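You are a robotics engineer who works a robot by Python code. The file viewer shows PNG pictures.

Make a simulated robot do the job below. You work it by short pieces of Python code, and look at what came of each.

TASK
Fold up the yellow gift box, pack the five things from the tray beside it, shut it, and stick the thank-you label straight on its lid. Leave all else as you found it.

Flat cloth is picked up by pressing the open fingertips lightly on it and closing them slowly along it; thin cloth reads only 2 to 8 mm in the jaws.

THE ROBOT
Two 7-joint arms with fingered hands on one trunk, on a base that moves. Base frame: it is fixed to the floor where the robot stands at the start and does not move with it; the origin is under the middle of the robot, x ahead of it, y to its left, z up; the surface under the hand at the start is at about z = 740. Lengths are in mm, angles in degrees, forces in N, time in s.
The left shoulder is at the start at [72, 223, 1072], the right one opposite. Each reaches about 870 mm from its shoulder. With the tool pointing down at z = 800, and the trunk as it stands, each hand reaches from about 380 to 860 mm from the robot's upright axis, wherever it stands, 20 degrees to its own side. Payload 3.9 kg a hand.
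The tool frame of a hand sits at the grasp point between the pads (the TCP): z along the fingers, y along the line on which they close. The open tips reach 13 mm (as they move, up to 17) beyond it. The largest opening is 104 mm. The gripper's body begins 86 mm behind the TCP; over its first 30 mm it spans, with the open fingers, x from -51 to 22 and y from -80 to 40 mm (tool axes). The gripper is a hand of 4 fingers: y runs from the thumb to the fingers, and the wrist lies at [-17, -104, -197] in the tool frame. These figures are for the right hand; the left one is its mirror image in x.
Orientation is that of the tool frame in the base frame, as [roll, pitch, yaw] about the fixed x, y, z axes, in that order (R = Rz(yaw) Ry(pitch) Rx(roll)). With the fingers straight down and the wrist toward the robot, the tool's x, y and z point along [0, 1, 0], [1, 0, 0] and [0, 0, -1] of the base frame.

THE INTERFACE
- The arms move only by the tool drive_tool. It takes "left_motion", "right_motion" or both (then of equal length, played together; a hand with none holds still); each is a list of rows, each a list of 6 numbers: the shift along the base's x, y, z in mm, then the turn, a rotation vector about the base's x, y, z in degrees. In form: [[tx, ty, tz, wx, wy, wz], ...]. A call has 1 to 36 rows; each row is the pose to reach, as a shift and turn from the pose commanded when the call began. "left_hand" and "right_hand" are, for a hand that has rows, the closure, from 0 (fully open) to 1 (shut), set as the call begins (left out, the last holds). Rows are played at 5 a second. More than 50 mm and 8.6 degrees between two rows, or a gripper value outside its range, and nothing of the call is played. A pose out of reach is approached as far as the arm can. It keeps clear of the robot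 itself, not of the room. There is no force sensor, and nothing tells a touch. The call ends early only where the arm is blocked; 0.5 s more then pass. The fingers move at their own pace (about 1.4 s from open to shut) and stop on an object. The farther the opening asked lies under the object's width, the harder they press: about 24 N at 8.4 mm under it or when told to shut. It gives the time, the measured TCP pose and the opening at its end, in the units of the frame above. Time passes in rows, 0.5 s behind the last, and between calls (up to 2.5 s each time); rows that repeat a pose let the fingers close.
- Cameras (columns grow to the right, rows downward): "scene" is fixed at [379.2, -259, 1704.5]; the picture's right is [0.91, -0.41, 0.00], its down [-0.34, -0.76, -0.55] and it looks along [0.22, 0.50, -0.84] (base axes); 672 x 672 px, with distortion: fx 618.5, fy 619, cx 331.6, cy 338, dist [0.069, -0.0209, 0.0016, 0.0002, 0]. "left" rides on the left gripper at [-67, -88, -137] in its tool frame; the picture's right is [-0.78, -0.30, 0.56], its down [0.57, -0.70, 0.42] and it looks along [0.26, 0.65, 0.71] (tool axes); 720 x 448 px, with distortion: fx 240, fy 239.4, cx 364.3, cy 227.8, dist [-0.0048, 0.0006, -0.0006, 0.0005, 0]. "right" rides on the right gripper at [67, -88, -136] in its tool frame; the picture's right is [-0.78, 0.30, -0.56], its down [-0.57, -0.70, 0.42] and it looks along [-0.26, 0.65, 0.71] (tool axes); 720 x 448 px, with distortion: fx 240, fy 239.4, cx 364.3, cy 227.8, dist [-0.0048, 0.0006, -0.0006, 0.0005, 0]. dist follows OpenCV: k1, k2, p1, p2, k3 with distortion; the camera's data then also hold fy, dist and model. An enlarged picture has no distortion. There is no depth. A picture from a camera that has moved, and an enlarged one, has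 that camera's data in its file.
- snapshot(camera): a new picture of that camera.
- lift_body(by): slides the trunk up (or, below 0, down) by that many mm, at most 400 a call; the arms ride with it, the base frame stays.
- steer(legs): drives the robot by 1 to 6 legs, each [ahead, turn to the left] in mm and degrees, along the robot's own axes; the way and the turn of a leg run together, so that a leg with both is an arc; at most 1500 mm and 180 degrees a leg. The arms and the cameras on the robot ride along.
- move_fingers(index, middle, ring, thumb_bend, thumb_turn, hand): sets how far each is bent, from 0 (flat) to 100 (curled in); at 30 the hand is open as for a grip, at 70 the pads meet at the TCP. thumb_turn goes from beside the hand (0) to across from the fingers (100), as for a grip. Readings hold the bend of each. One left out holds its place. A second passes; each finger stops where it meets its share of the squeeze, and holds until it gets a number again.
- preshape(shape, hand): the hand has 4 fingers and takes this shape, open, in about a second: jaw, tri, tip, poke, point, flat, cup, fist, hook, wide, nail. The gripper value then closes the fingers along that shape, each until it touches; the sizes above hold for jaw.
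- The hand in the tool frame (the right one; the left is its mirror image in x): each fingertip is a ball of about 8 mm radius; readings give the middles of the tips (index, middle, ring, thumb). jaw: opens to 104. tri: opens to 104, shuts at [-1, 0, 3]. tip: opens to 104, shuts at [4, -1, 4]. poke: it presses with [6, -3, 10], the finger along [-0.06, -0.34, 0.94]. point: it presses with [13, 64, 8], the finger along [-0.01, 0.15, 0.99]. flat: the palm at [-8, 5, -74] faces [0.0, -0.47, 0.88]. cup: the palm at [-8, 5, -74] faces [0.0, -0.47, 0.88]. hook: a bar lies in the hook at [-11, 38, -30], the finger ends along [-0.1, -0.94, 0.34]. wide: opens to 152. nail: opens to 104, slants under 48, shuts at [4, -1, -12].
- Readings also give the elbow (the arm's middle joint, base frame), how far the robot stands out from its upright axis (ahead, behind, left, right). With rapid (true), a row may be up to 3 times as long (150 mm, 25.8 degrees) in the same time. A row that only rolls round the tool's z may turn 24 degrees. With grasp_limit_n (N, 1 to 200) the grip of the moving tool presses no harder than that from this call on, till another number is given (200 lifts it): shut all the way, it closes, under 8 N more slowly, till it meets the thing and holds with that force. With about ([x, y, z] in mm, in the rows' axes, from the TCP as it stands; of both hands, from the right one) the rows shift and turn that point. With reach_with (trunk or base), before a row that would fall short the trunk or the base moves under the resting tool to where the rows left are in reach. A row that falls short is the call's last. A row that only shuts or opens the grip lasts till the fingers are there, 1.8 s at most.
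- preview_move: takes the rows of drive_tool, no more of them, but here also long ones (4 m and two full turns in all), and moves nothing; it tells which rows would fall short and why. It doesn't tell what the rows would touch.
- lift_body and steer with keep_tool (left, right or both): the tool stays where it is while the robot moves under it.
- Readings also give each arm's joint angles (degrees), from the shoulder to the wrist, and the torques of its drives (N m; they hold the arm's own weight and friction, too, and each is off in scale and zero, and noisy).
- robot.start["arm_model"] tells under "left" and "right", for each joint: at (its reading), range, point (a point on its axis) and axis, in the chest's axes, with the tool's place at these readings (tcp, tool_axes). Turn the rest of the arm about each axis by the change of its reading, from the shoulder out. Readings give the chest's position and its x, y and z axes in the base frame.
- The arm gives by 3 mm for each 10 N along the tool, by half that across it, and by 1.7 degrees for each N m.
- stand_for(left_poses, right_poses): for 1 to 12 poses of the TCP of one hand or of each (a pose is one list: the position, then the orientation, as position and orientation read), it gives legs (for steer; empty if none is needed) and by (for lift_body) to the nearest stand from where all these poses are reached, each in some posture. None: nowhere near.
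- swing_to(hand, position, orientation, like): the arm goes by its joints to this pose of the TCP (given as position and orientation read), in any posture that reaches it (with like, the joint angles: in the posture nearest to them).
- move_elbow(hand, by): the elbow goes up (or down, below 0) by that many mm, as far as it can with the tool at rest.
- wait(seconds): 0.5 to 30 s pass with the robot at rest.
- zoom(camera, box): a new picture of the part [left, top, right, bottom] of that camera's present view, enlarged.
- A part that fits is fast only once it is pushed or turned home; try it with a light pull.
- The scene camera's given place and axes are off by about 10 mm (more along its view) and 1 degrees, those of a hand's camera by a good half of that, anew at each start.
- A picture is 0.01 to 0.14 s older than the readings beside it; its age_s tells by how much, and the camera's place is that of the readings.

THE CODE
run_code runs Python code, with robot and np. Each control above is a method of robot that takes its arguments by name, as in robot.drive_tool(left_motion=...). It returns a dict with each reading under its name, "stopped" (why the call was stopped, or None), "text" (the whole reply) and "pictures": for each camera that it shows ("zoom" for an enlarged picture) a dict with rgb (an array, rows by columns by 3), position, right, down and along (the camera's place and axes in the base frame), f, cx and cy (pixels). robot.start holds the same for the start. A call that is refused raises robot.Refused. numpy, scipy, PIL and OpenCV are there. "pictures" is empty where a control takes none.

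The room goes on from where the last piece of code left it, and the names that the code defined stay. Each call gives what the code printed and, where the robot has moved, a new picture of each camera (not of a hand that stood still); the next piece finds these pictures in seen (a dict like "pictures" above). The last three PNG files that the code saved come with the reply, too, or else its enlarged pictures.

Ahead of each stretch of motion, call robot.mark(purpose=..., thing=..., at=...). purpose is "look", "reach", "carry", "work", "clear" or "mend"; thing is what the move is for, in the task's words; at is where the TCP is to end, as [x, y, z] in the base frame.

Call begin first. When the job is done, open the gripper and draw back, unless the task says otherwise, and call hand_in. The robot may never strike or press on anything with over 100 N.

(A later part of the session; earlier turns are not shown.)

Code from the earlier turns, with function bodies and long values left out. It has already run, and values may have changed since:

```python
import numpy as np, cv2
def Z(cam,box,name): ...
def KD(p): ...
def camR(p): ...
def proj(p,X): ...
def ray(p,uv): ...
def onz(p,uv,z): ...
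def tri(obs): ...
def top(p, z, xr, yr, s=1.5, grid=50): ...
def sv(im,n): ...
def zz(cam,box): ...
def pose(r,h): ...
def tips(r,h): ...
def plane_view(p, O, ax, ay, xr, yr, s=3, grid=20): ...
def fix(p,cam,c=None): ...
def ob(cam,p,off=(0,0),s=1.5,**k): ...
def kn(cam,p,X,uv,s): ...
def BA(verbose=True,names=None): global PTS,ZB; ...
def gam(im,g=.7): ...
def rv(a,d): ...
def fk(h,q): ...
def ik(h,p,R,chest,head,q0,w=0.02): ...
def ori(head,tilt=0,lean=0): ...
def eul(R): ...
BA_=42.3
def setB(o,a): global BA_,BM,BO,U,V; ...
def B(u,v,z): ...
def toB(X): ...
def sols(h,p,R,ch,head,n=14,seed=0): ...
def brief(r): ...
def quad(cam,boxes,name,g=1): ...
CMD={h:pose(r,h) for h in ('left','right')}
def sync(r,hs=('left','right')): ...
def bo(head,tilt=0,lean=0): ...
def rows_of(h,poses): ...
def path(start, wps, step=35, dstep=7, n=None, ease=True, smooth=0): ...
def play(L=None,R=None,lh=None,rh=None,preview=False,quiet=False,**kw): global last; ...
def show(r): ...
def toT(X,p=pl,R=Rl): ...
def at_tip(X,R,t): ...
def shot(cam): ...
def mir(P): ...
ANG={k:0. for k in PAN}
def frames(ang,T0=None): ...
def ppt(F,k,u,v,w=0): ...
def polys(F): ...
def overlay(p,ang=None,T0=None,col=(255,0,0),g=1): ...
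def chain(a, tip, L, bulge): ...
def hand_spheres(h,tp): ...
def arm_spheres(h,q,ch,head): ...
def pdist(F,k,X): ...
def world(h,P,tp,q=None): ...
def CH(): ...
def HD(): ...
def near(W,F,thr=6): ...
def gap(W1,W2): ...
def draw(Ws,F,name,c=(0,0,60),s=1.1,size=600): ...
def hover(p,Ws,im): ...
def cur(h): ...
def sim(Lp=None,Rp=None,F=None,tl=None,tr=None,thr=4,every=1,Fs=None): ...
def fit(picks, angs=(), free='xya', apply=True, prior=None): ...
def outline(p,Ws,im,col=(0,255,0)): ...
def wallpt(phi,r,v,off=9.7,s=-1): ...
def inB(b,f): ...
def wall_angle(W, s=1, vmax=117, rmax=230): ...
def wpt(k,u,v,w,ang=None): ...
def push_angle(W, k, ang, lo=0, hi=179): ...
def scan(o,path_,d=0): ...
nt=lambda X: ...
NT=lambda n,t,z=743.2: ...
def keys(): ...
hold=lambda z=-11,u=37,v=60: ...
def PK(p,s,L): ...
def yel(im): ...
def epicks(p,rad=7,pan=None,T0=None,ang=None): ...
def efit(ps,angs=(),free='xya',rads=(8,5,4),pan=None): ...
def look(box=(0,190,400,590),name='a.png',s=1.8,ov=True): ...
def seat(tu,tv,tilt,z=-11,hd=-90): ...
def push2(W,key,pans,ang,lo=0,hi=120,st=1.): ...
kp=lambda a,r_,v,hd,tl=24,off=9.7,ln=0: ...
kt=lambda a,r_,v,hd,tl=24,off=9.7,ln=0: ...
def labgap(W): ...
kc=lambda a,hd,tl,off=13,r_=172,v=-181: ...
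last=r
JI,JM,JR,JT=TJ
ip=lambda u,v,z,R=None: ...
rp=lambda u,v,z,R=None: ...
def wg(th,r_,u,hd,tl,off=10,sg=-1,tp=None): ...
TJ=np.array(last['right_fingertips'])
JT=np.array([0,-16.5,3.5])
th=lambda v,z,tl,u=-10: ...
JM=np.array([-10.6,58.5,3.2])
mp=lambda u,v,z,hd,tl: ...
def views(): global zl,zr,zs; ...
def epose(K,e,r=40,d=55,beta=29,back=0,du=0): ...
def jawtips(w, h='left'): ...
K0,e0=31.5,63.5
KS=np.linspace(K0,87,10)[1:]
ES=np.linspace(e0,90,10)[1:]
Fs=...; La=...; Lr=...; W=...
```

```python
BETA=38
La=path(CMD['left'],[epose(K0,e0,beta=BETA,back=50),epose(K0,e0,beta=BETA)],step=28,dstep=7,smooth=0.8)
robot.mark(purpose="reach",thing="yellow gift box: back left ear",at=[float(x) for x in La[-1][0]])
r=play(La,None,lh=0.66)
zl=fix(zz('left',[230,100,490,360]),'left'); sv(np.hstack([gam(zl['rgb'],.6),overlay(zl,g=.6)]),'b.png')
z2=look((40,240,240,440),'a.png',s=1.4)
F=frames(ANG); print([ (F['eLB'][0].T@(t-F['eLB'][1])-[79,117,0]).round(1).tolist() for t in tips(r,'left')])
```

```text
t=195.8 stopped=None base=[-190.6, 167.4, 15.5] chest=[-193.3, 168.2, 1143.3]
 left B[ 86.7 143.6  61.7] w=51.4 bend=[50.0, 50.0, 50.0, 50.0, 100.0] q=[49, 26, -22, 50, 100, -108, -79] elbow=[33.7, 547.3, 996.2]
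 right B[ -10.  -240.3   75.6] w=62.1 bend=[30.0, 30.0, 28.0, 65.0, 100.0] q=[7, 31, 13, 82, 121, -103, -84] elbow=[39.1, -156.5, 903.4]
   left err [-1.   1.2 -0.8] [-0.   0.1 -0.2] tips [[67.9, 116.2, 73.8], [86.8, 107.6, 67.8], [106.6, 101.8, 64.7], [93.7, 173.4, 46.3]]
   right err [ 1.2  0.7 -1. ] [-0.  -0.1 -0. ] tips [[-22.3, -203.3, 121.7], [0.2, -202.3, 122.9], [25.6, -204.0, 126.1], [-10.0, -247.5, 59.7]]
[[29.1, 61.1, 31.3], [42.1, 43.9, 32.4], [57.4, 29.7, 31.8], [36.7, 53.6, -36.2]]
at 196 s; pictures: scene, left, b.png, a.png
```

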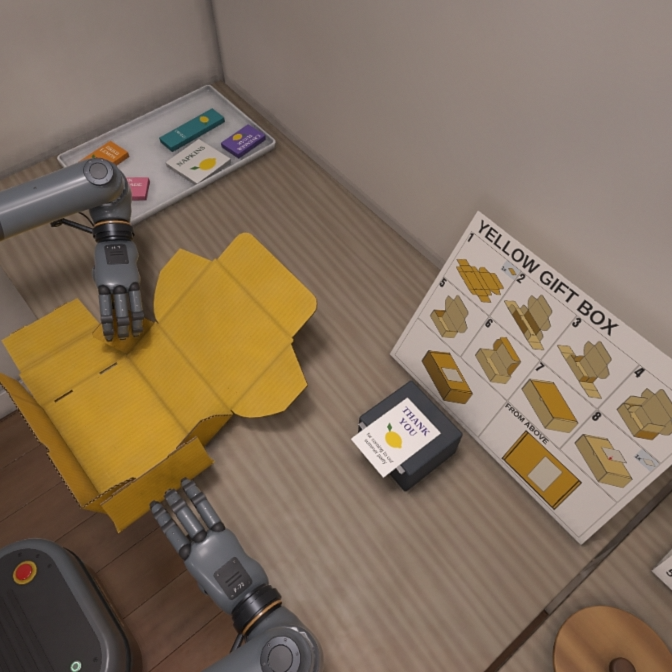

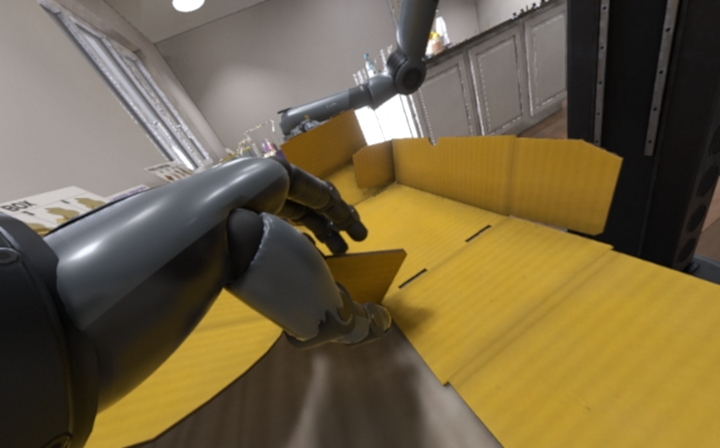

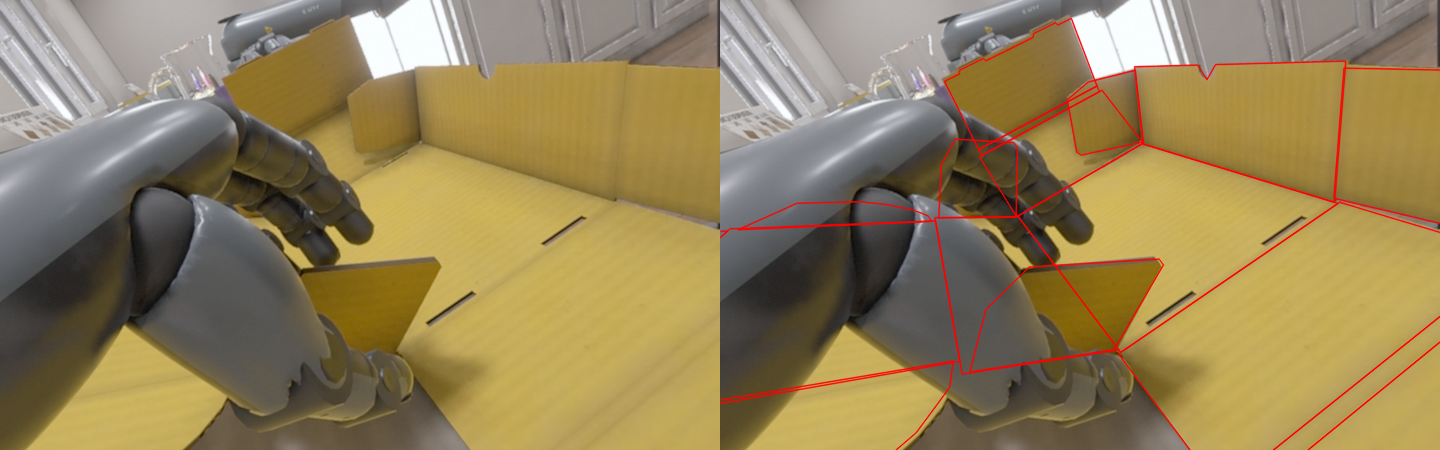

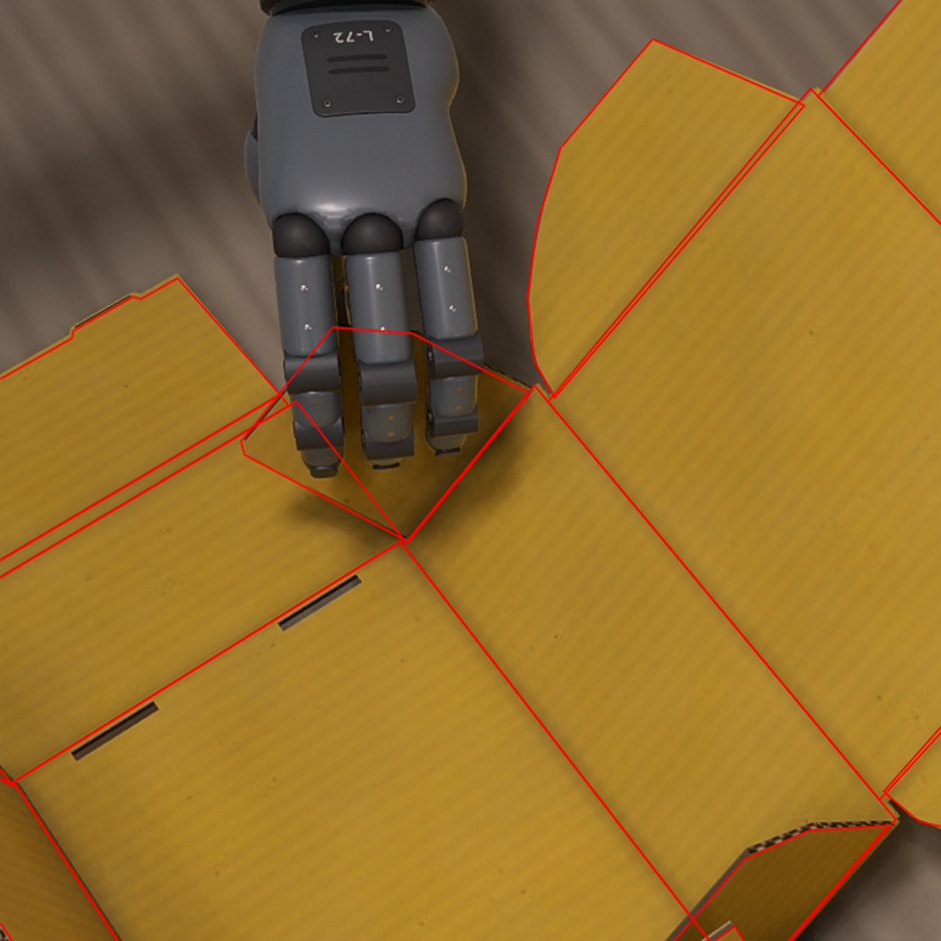

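```python
robot.mark(purpose="work",thing="yellow gift box: raise the back wall by its ear",at=[float(x) for x in epose(87,90,beta=BETA)[0]])
r=play([CMD['left']],None,lh=1.0)
print(last['left_fingertips'])
zl=fix(zz('left',[230,100,490,360]),'left'); sv(np.hstack([gam(zl['rgb'],.6),overlay(zl,g=.6)]),'b.png')
z2=look(name='a.png',s=1.4)
```

```text
t=198.1 stopped=None base=[-190.6, 167.4, 15.5] chest=[-193.3, 168.1, 1143.3]
 left B[ 86.8 143.6  61.8] w=0.1 bend=[70.0, 70.0, 71.0, 70.0, 100.0] q=[49, 26, -22, 50, 100, -108, -79] elbow=[33.7, 547.3, 996.2]
 right B[ -10.1 -240.4   75.5] w=62.1 bend=[30.0, 30.0, 28.0, 65.0, 100.0] q=[7, 31, 13, 82, 121, -103, -84] elbow=[39.1, -156.5, 903.4]
   left err [-0.9  1.2 -0.7] [-0.   0.1 -0.2] tips [[77.7, 139.3, 62.8], [93.7, 133.1, 57.7], [113.1, 127.6, 55.7], [87.0, 150.2, 56.0]]
   right err [ 1.2  0.6 -1.1] [-0.  -0.1 -0. ] tips [[-22.4, -203.4, 121.6], [0.1, -202.4, 122.8], [25.6, -204.1, 126.0], [-10.0, -247.6, 59.6]]
[[-6.8, 6.3, 3.8], [11.1, 6.2, 3.8], [30.9, 5.8, -0.4], [-0.5, -8.2, 3.2]]
at 198 s; pictures: scene, left, b.png, a.png
```

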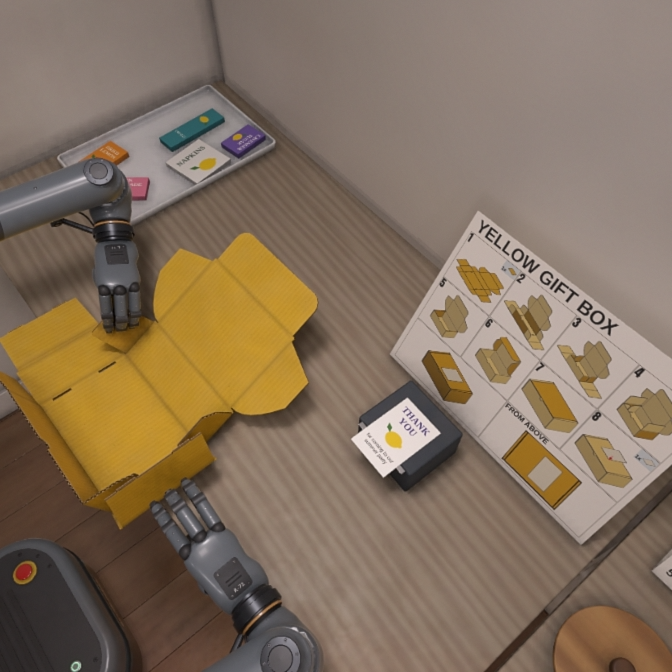

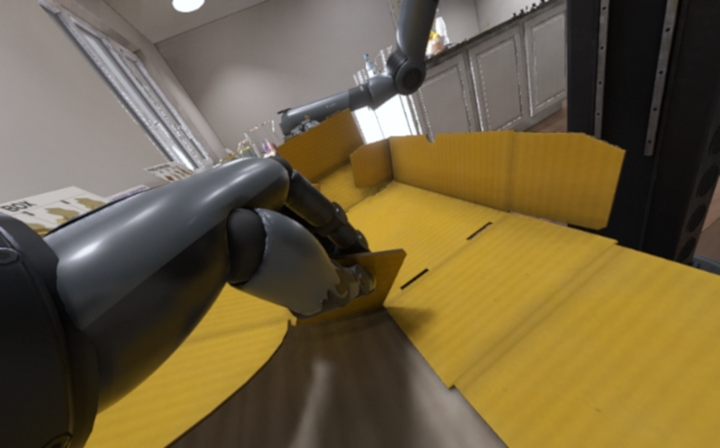

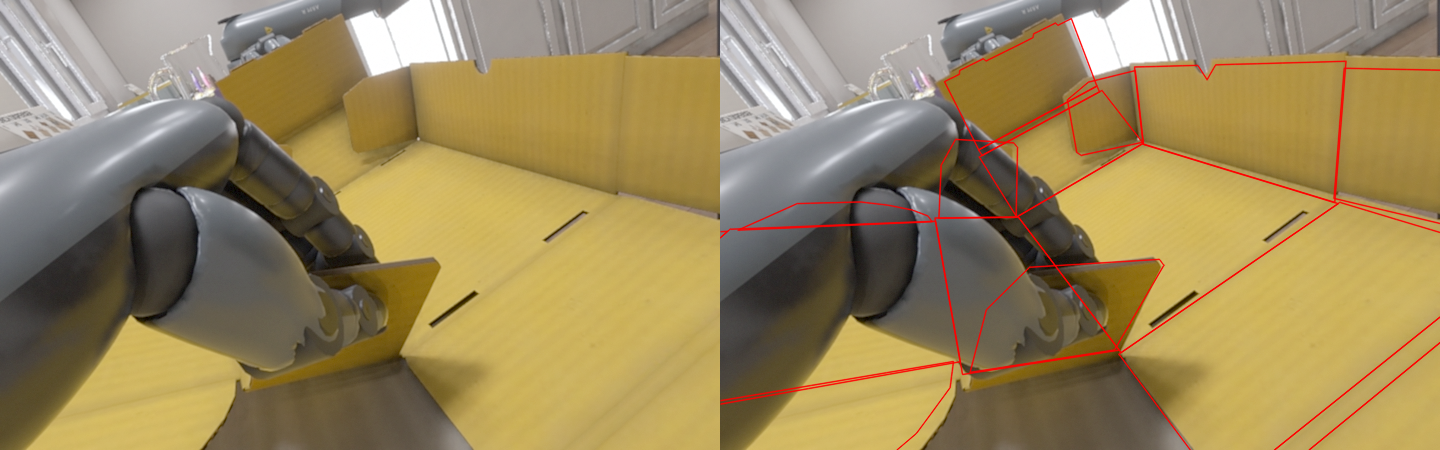

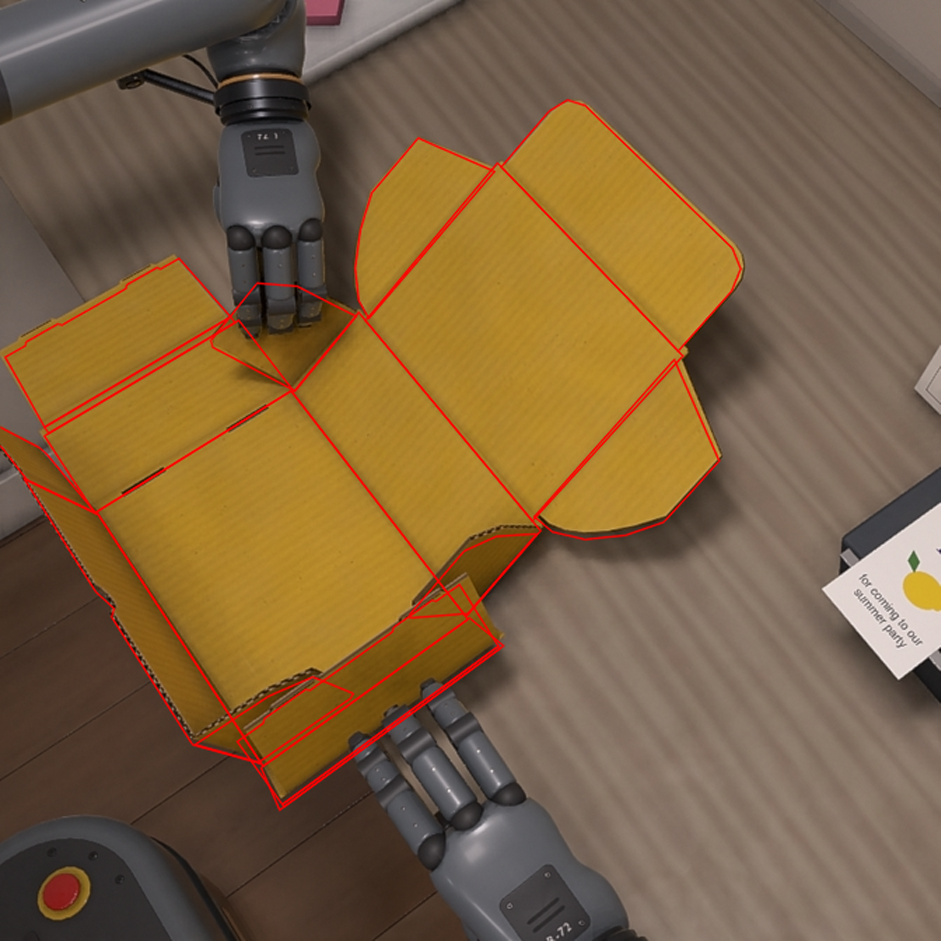

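```python
KS=np.linspace(K0,87,11)[1:]; ES=np.linspace(e0,90,11)[1:]
Lr=[epose(k,e,beta=BETA) for k,e in zip(KS,ES)]
r=play(Lr[:5],None)
ANG.update(K=KS[4],eLB=ES[4])
zl=fix(zz('left',[230,80,550,400]),'left'); sv(np.hstack([gam(zl['rgb'],.6),overlay(zl,g=.6)]),'b.png')
z2=look(name='a.png',s=1.6)
```

```text
t=199.8 stopped=None base=[-190.6, 167.4, 15.5] chest=[-193.6, 168.1, 1143.3]
 left B[ 53.4 131.6  62. ] w=0.1 bend=[70.0, 71.0, 71.0, 70.0, 100.0] q=[22, 37, -20, 104, 82, -84, -67] elbow=[-93.0, 590.3, 935.9]
 right B[ -10.5 -240.2   75.8] w=62.1 bend=[30.0, 30.0, 28.0, 65.0, 100.0] q=[7, 31, 13, 82, 121, -103, -84] elbow=[39.1, -156.5, 903.4]
   left err [-0.2  1.   0.4] [-0.2  0.2  0.1] tips [[46.0, 126.1, 58.1], [63.5, 123.0, 60.5], [82.0, 121.5, 66.1], [54.9, 137.7, 59.3]]
   right err [ 0.7  0.8 -0.8] [-0.  -0.1 -0.1] tips [[-22.8, -203.2, 121.9], [-0.3, -202.2, 123.1], [25.2, -203.9, 126.3], [-10.5, -247.4, 59.9]]
at 200 s; pictures: scene, left, b.png, a.png
```

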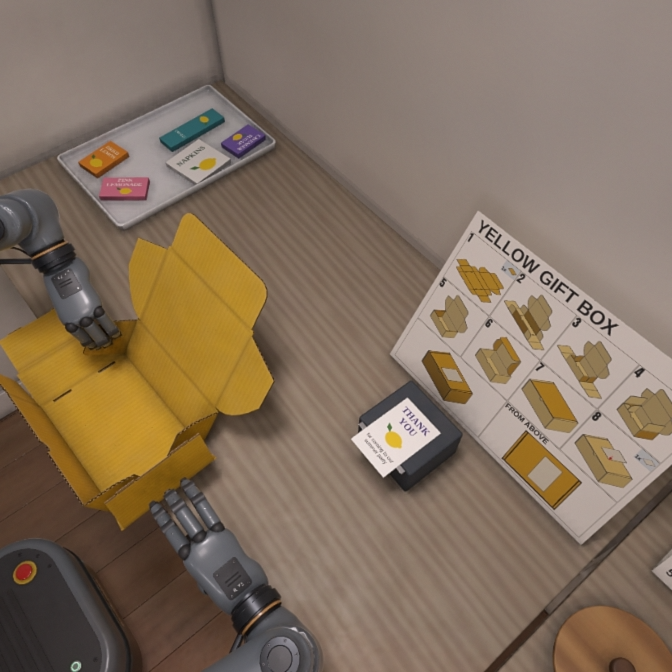

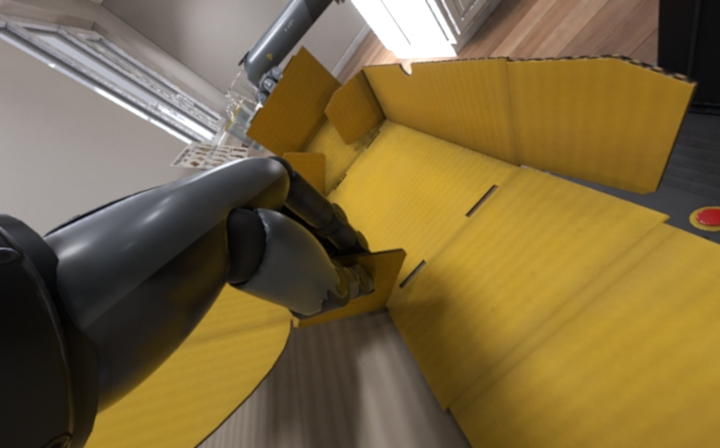

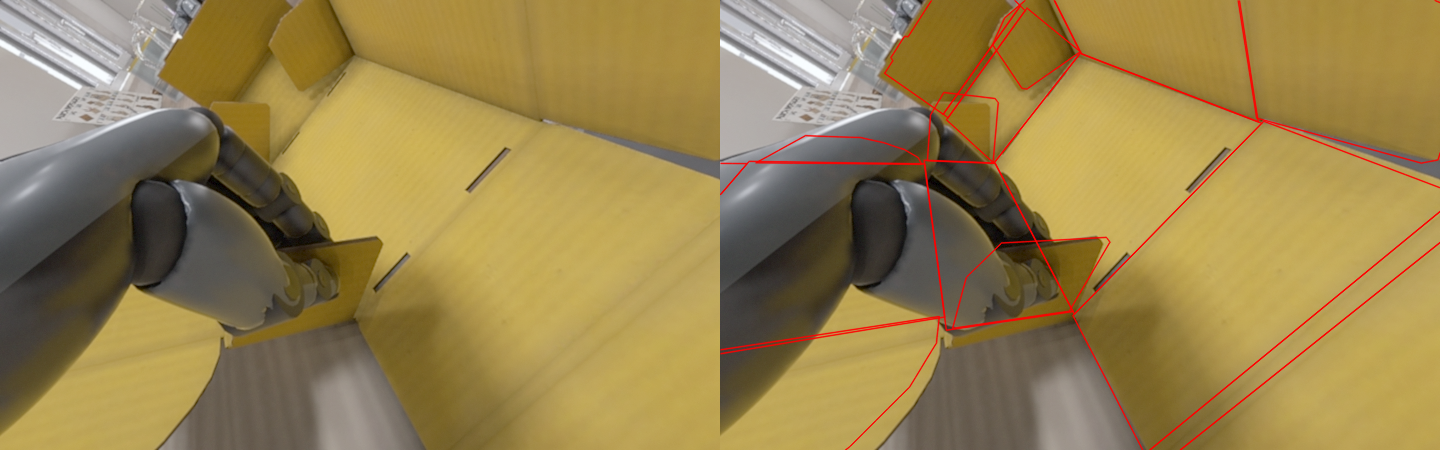

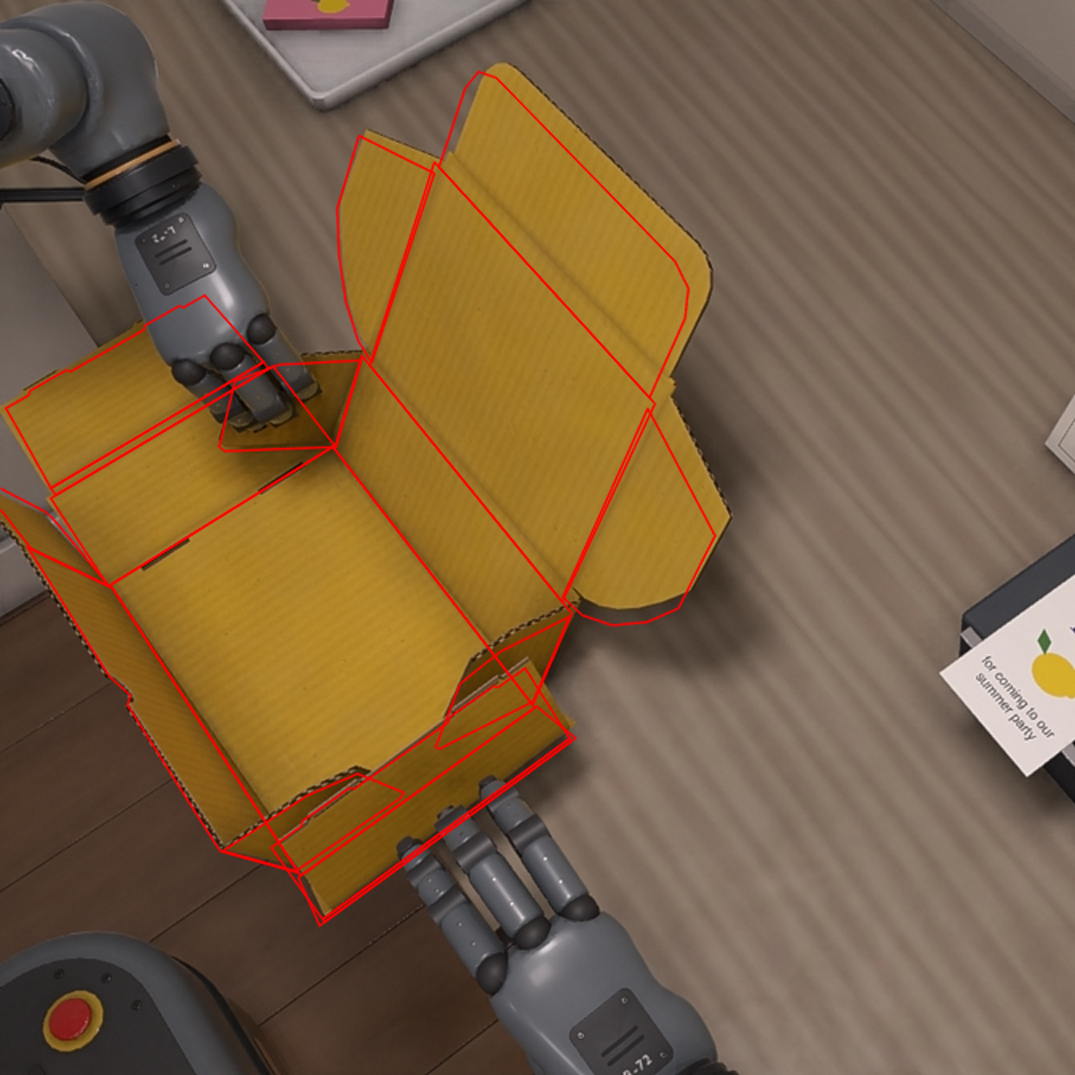

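```python
r=play(Lr[5:],None)
ANG.update(K=83,eLB=90)
zl=fix(zz('left',[200,0,640,440]),'left'); sv(np.hstack([gam(zl['rgb'],.6),overlay(zl,g=.6)]),'b.png')
zs=look(name='a.png',s=1.6)
pr=fix(shot('right'),'right'); sv(cv2.resize(overlay(pr,g=.7),None,fx=2,fy=2),'r.png')
```

```text
t=201.2 stopped=None base=[-190.6, 167.4, 15.5] chest=[-193.7, 168.0, 1143.3]
 left B[ 25.7 119.5  42.7] w=0.1 bend=[70.0, 71.0, 71.0, 70.0, 100.0] q=[-2, 37, -26, 128, 43, -57, -62] elbow=[-212.1, 570.4, 903.9]
 right B[ -10.6 -240.2   75.9] w=62.1 bend=[30.0, 30.0, 28.0, 65.0, 100.0] q=[7, 31, 13, 82, 121, -103, -84] elbow=[39.1, -156.5, 903.4]
   left err [-0.5  1.5 -0.1] [-0.2  0.1 -0. ] tips [[22.3, 113.2, 35.7], [37.0, 113.3, 46.0], [50.8, 114.9, 59.6], [26.8, 126.1, 41.1]]
   right err [ 0.6  0.7 -0.7] [-0.  -0.1 -0.1] tips [[-22.9, -203.2, 122.0], [-0.4, -202.2, 123.2], [25.1, -204.0, 126.4], [-10.6, -247.5, 60.0]]
at 201 s; pictures: scene, left, b.png, a.png, r.png
```

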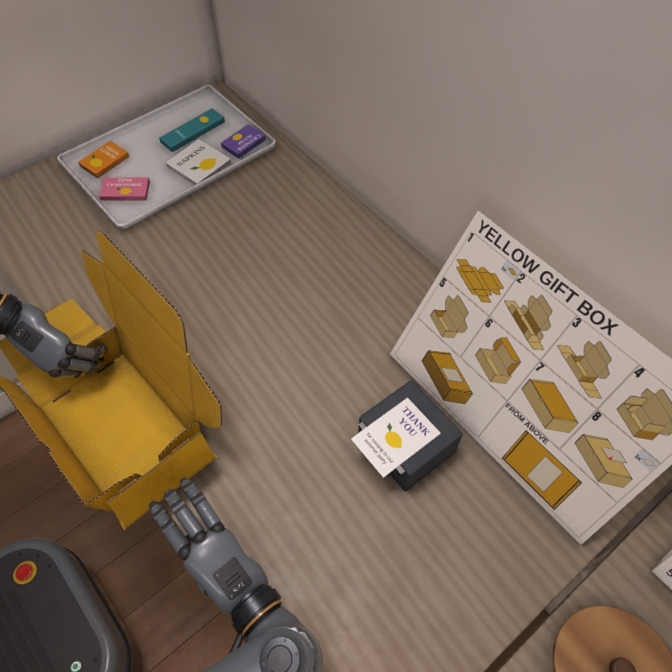

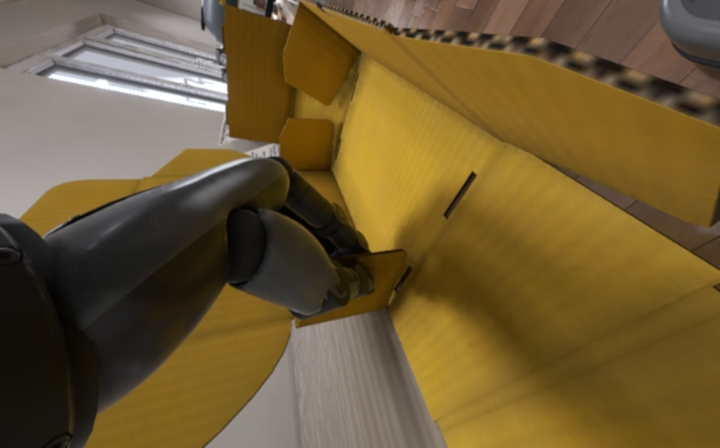

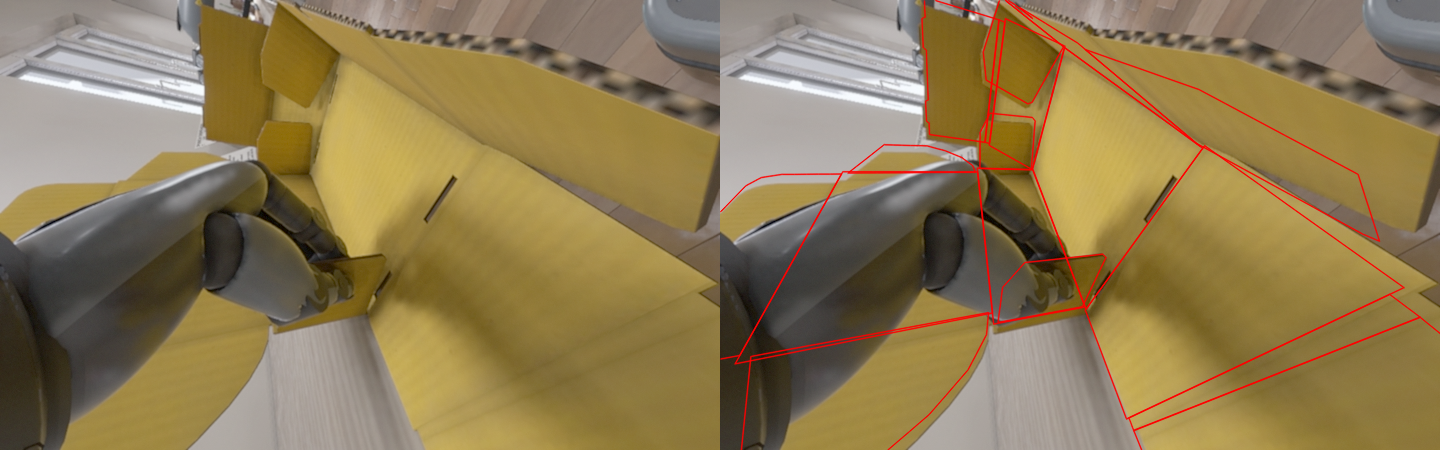

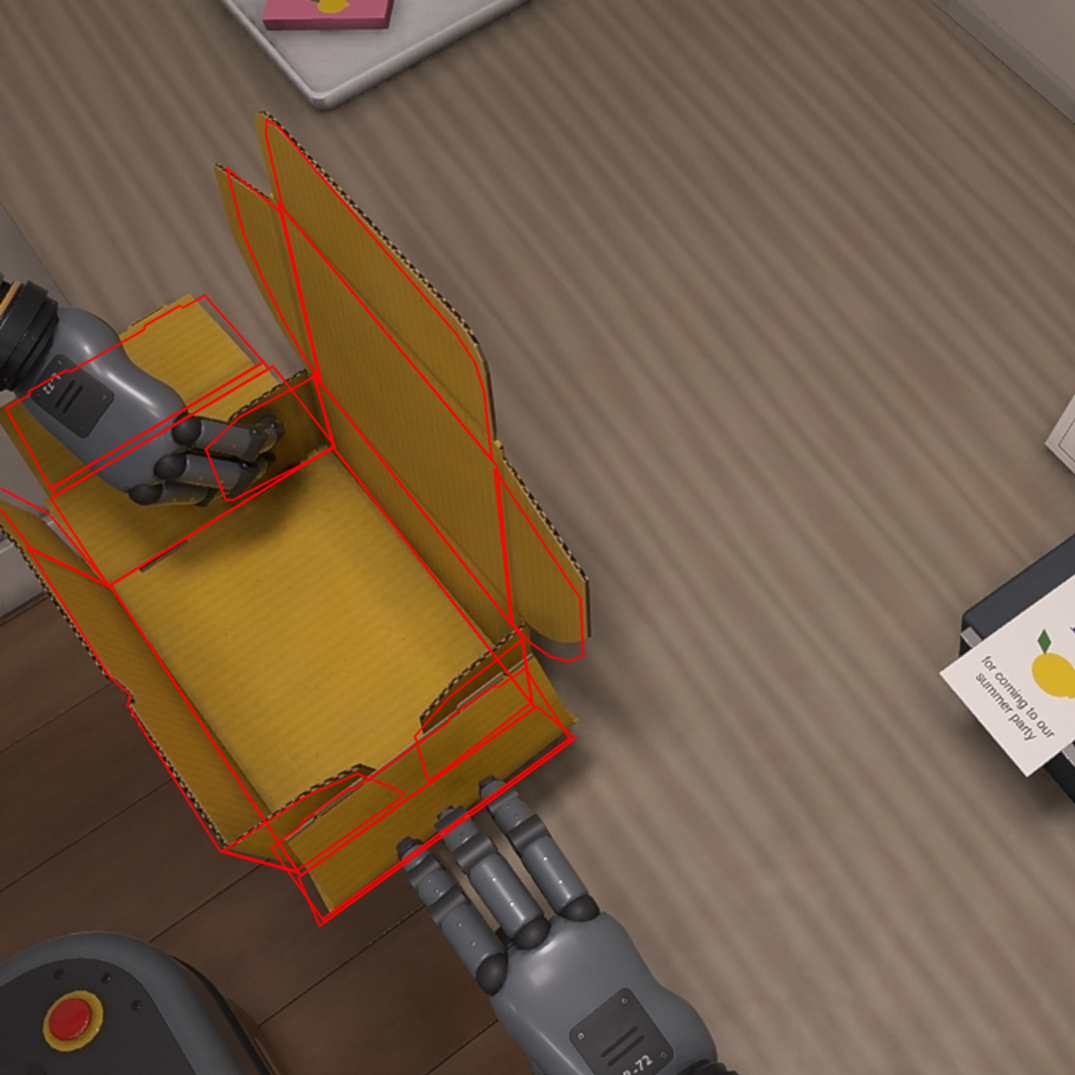

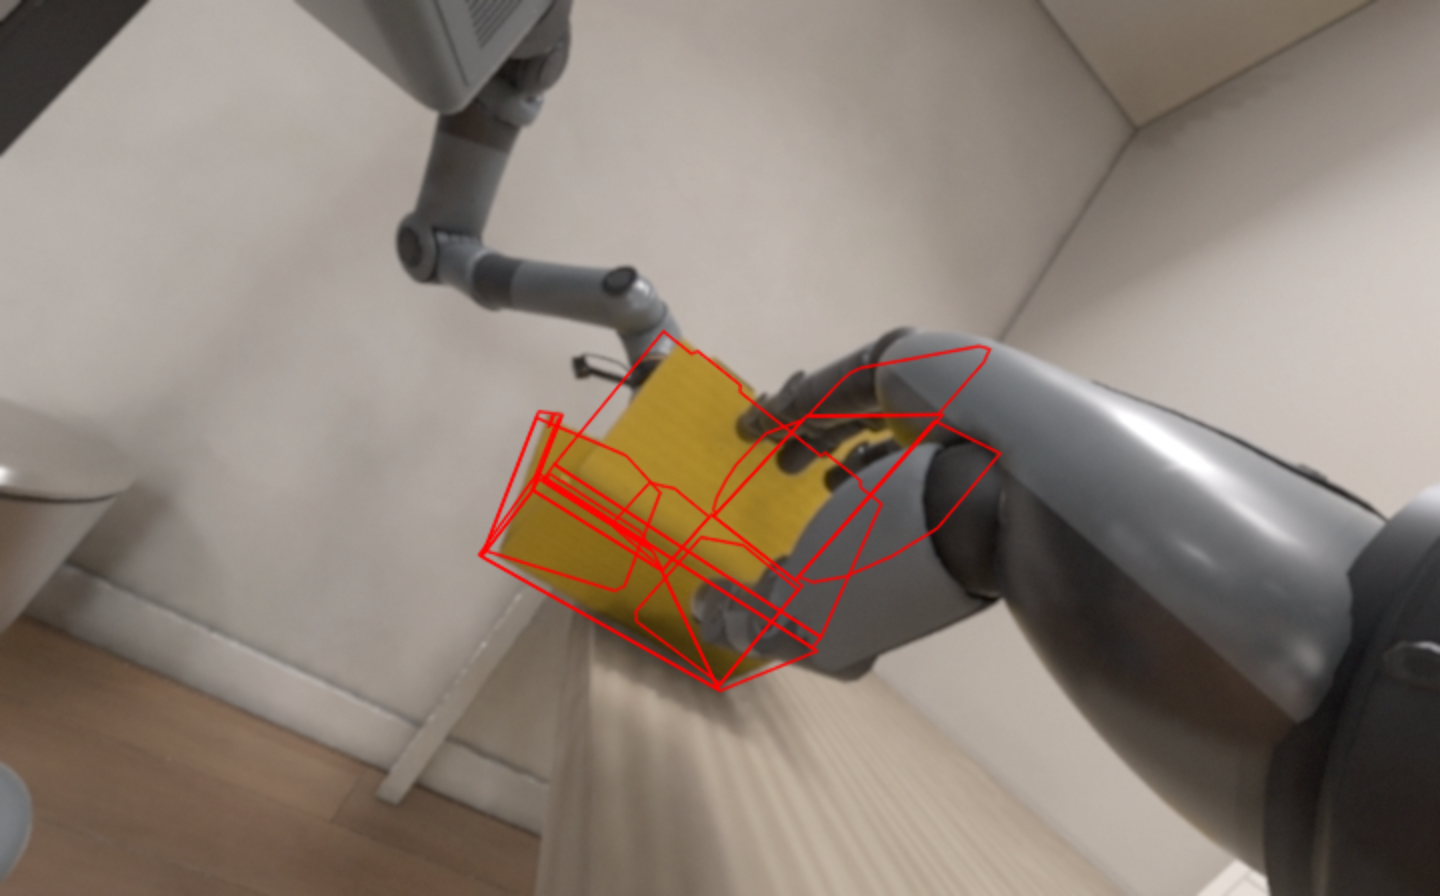

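```python
setB(B(1,3,0),BA_+2); ANG.update(K=84,lid=-1,F=73)
pl=fix(shot('left'),'left')
efit([zs],angs=('K','F','sR'),free='xya',rads=(7,5,3),pan=['K','lid','tuck','dL','dR','iL','sL','base','F','sR','iR'])
efit([zs,pl,pr],angs=('K','F','sR'),free='xya',rads=(4,3),pan=['K','lid','tuck','dL','dR','iL','sL','base','F','sR','iR'])
views()
```

```text
n,t [320.9 220.9] head 3.1 zrp [0. 0. 0.] {'K': 82.6, 'F': 75.8, 'sR': 46.5} med res 0.63 {'K': 2, 'tuck': 24, 'dL': 13, 'dR': 13, 'iL': 13, 'sL': 2, 'base': 1, 'F': 22, 'sR': 15, 'iR': 17}
n,t [320.6 221.8] head 3.4 zrp [0. 0. 0.] {'K': 82.4, 'F': 75.9, 'sR': 46.7} med res 1.15 {'K': 6, 'tuck': 31, 'dL': 21, 'dR': 24, 'iL': 12, 'sL': 18, 'base': 27, 'F': 35, 'sR': 18, 'iR': 42, 'lid': 4}
at 201 s; pictures: a.png, b.png, c.png
```

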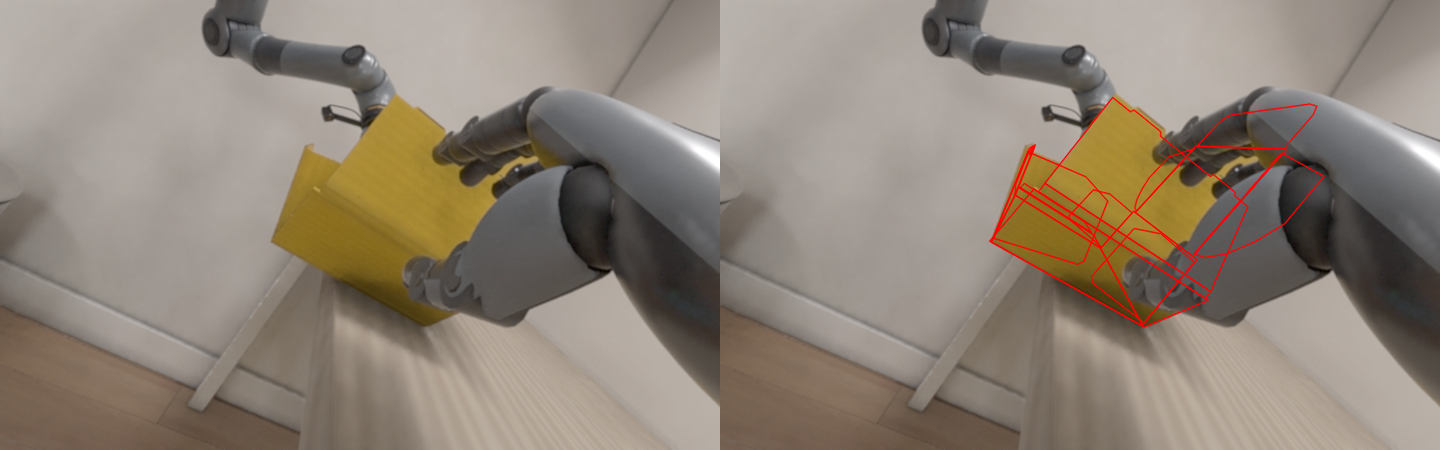

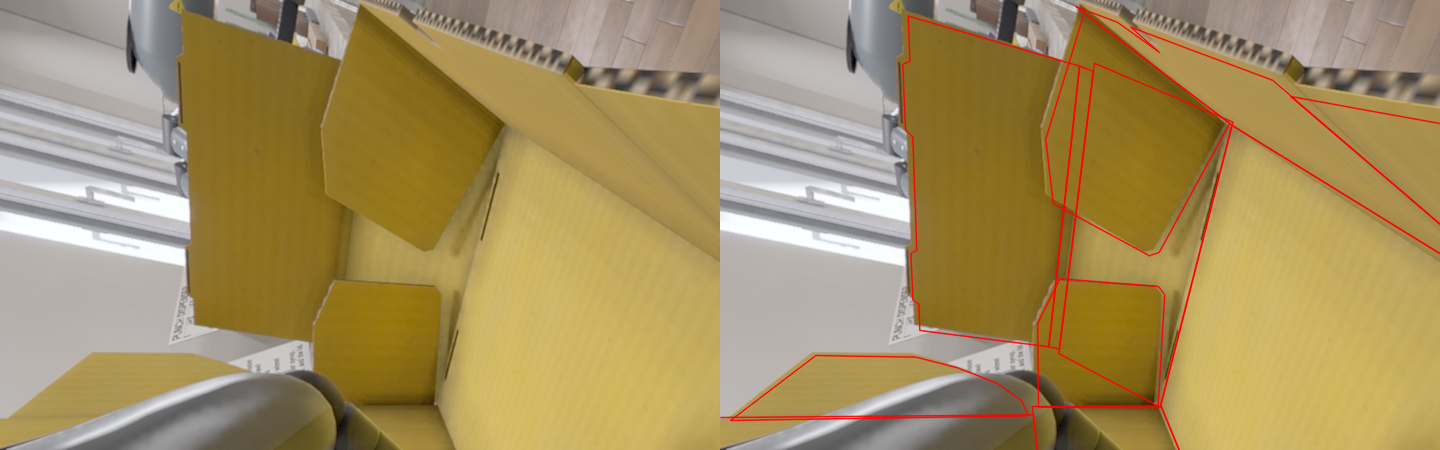

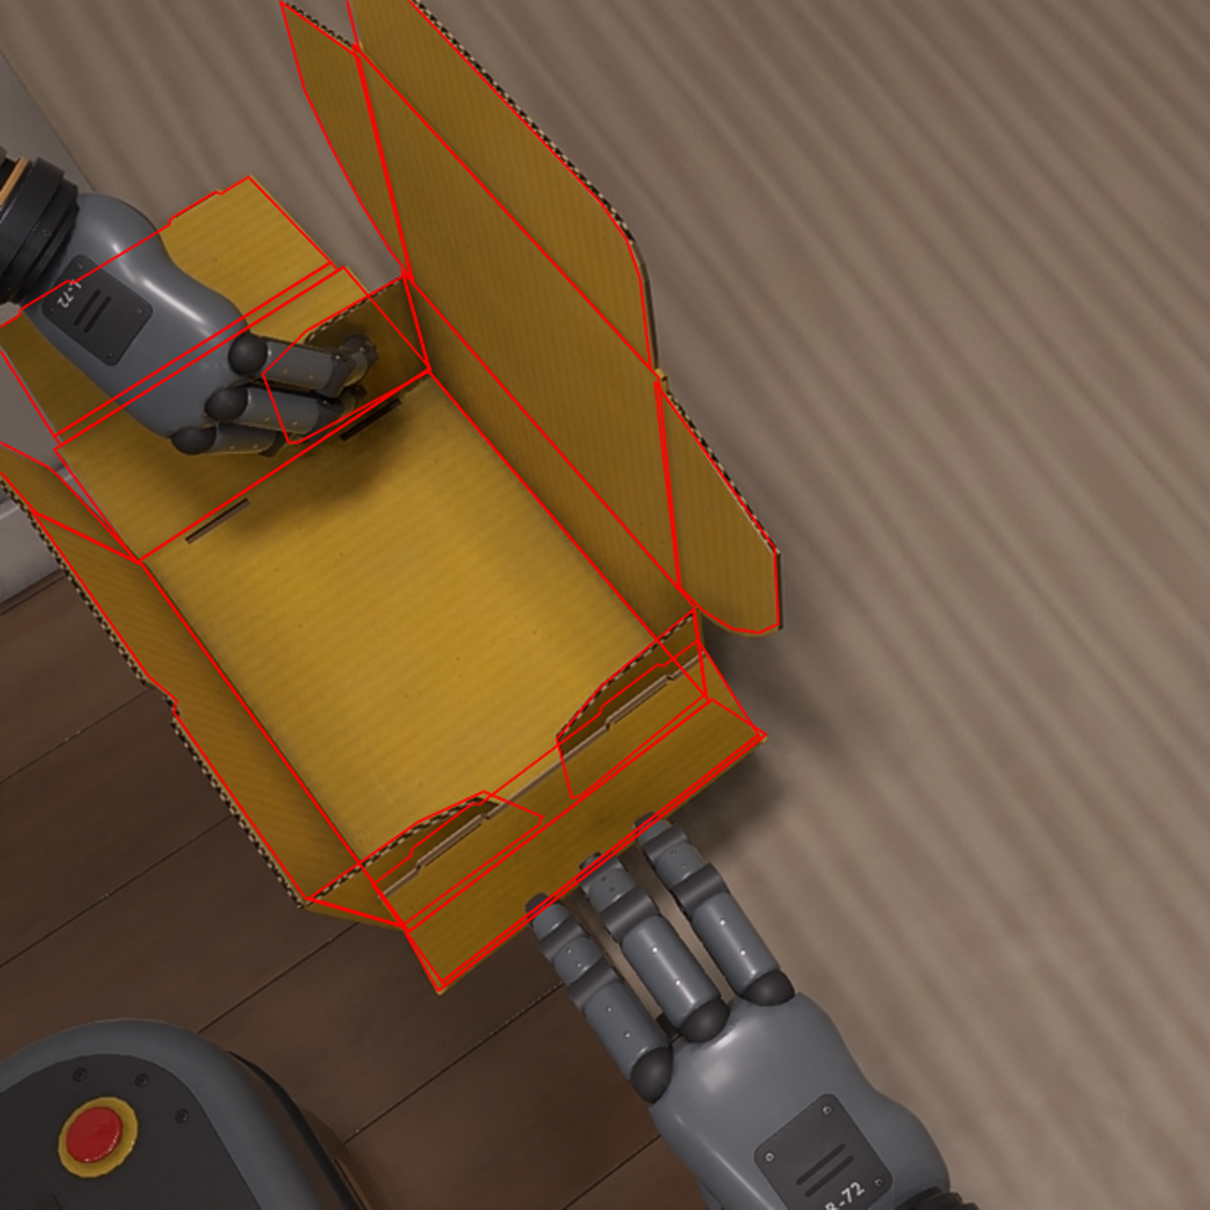

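```python
print(JT,JM,JI,JR,last['right_fingertips'])
def about(P,X,ax,deg):
    Rm=rv(ax,deg); return X+Rm@(P[0]-X),Rm@P[1]
Lk=about(CMD['left'],B(79,0,-1),-BM[:,1],4.5)
Ra=path(CMD['right'],[th(-196,56,50),th(-160,65,42),th(-136,70,34)],step=24,dstep=6,smooth=0.7)
for P in Ra:
    T=toB(P[0]+np.array(TJ)@P[1].T); print(T[1].round(0),T[3].round(0))
W=sim([Lk],Ra,F=frames(dict(ANG,K=87,sR=86,pR=35,iR=20)),thr=5,every=20)
play([Lk],Ra,preview=True)
```

```text
[  0.  -16.5   3.5] [-10.6  58.5   3.2] [11.9 59.6  3.1] [-34.8  60.6   0.3] [[12.3, 59.0, 2.8], [-10.2, 60.6, 3.0], [-35.7, 62.2, -0.2], [0.0, -17.1, 3.5]]
[  -8. -200.  121.] [ -20. -243.   60.]
[  -5. -180.  118.] [ -16. -225.   58.]
[  -1. -155.  115.] [ -12. -202.   57.]
[   1. -128.  115.] [ -10. -180.   60.]
[   1. -103.  115.] [ -10. -159.   65.]
[  1. -84. 113.] [ -10. -144.   68.]
[  1. -75. 112.] [ -10. -136.   70.]
0 gap (264.1, 'midP', 'midT')  L {'eLB/idxT': 3.6, 'eLB/midT': 4.1, 'eLB/ringT': 3.1, 'eLB/thM': -0.3, 'eLB/thT': -8.4} R {}
6 gap (138.6, 'midP', 'midT')  L {'eLB/idxT': 3.6, 'eLB/midT': 4.1, 'eLB/ringT': 3.1, 'eLB/thM': -0.3, 'eLB/thT': -8.4} R {'eRF/thT': 3.7, 'sR/thT': 1.8, 'iR/idxM': -7.1, 'iR/idxT': -7.2, 'iR/midM': -6.0, 'iR/midT': -7.9, 'iR/ringM': -3.1, 'iR/ringT': -8.3}
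q {'left': array([ -5. ,  36.8, -27.4, 128.4,  38.8, -51.6, -64.5]), 'right': array([  7.3,  29.3,  -3.2, 105.9,  99.9, -86.4, -68.3])}
every row is in reach
left fingertips at the last pose, as now bent (base frame): [[244.0, 403.0, 775.0], [258.0, 407.0, 786.0], [269.0, 411.0, 801.0], [245.0, 416.0, 781.0]]
right fingertips at the last pose, as now bent (base frame): [[258.0, 217.0, 856.0], [279.0, 225.0, 856.0], [302.0, 232.0, 861.0], [288.0, 161.0, 813.0]]
at 201 s; pictures: scene
```

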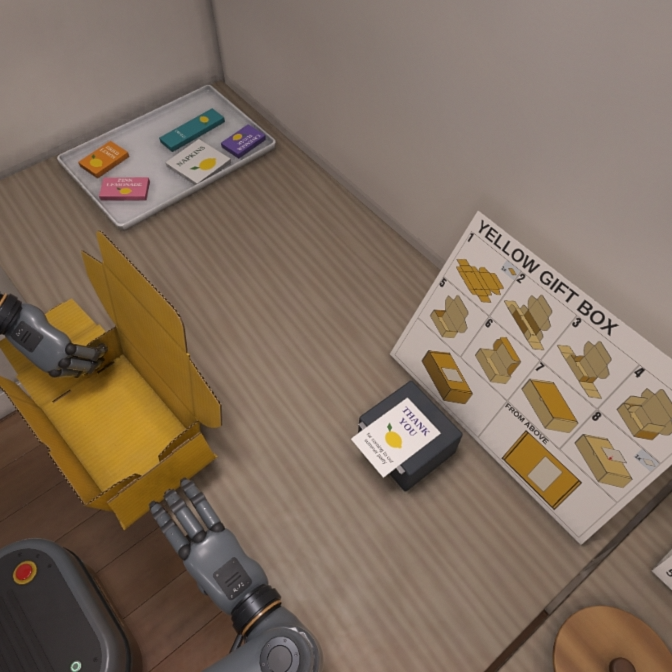

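```python
Ra=path(CMD['right'],[th(-190,50,52),th(-155,60,45),th(-136,70,35)],step=22,dstep=6,smooth=0.7)
robot.mark(purpose="work",thing="yellow gift box: raise the right side wall",at=[float(x) for x in Ra[-1][0]])
r=play(path(CMD['left'],[Lk],n=3),Ra)
ANG.update(K=87,sR=85,pR=45,iR=27,eRF=88,eRB=88)
views()
```

```text
t=203.3 stopped=None base=[-190.6, 167.4, 15.5] chest=[-193.8, 167.9, 1143.3]
 left B[ 25.5 114.4  39.9] w=0.1 bend=[70.0, 71.0, 71.0, 70.0, 100.0] q=[-5, 37, -27, 129, 39, -52, -64] elbow=[-229.2, 561.1, 901.9]
 right B[  -9.9 -123.9   83.9] w=62.0 bend=[30.0, 29.0, 28.0, 48.0, 100.0] q=[7, 29, -2, 106, 101, -87, -69] elbow=[33.7, -142.4, 895.2]
   left err [-0.2  2.5  1.1] [-0.2  0.2 -0. ] tips [[22.4, 108.2, 32.7], [36.3, 107.7, 44.0], [49.0, 108.8, 58.6], [27.0, 120.9, 38.4]]
   right err [0.1 0.6 1.6] [0.1 0.  0.1] tips [[-22.3, -74.1, 115.5], [0.8, -71.2, 117.1], [25.7, -73.1, 119.8], [-9.9, -135.9, 71.2]]
at 204 s; pictures: scene, right, left, a.png, b.png, c.png
```

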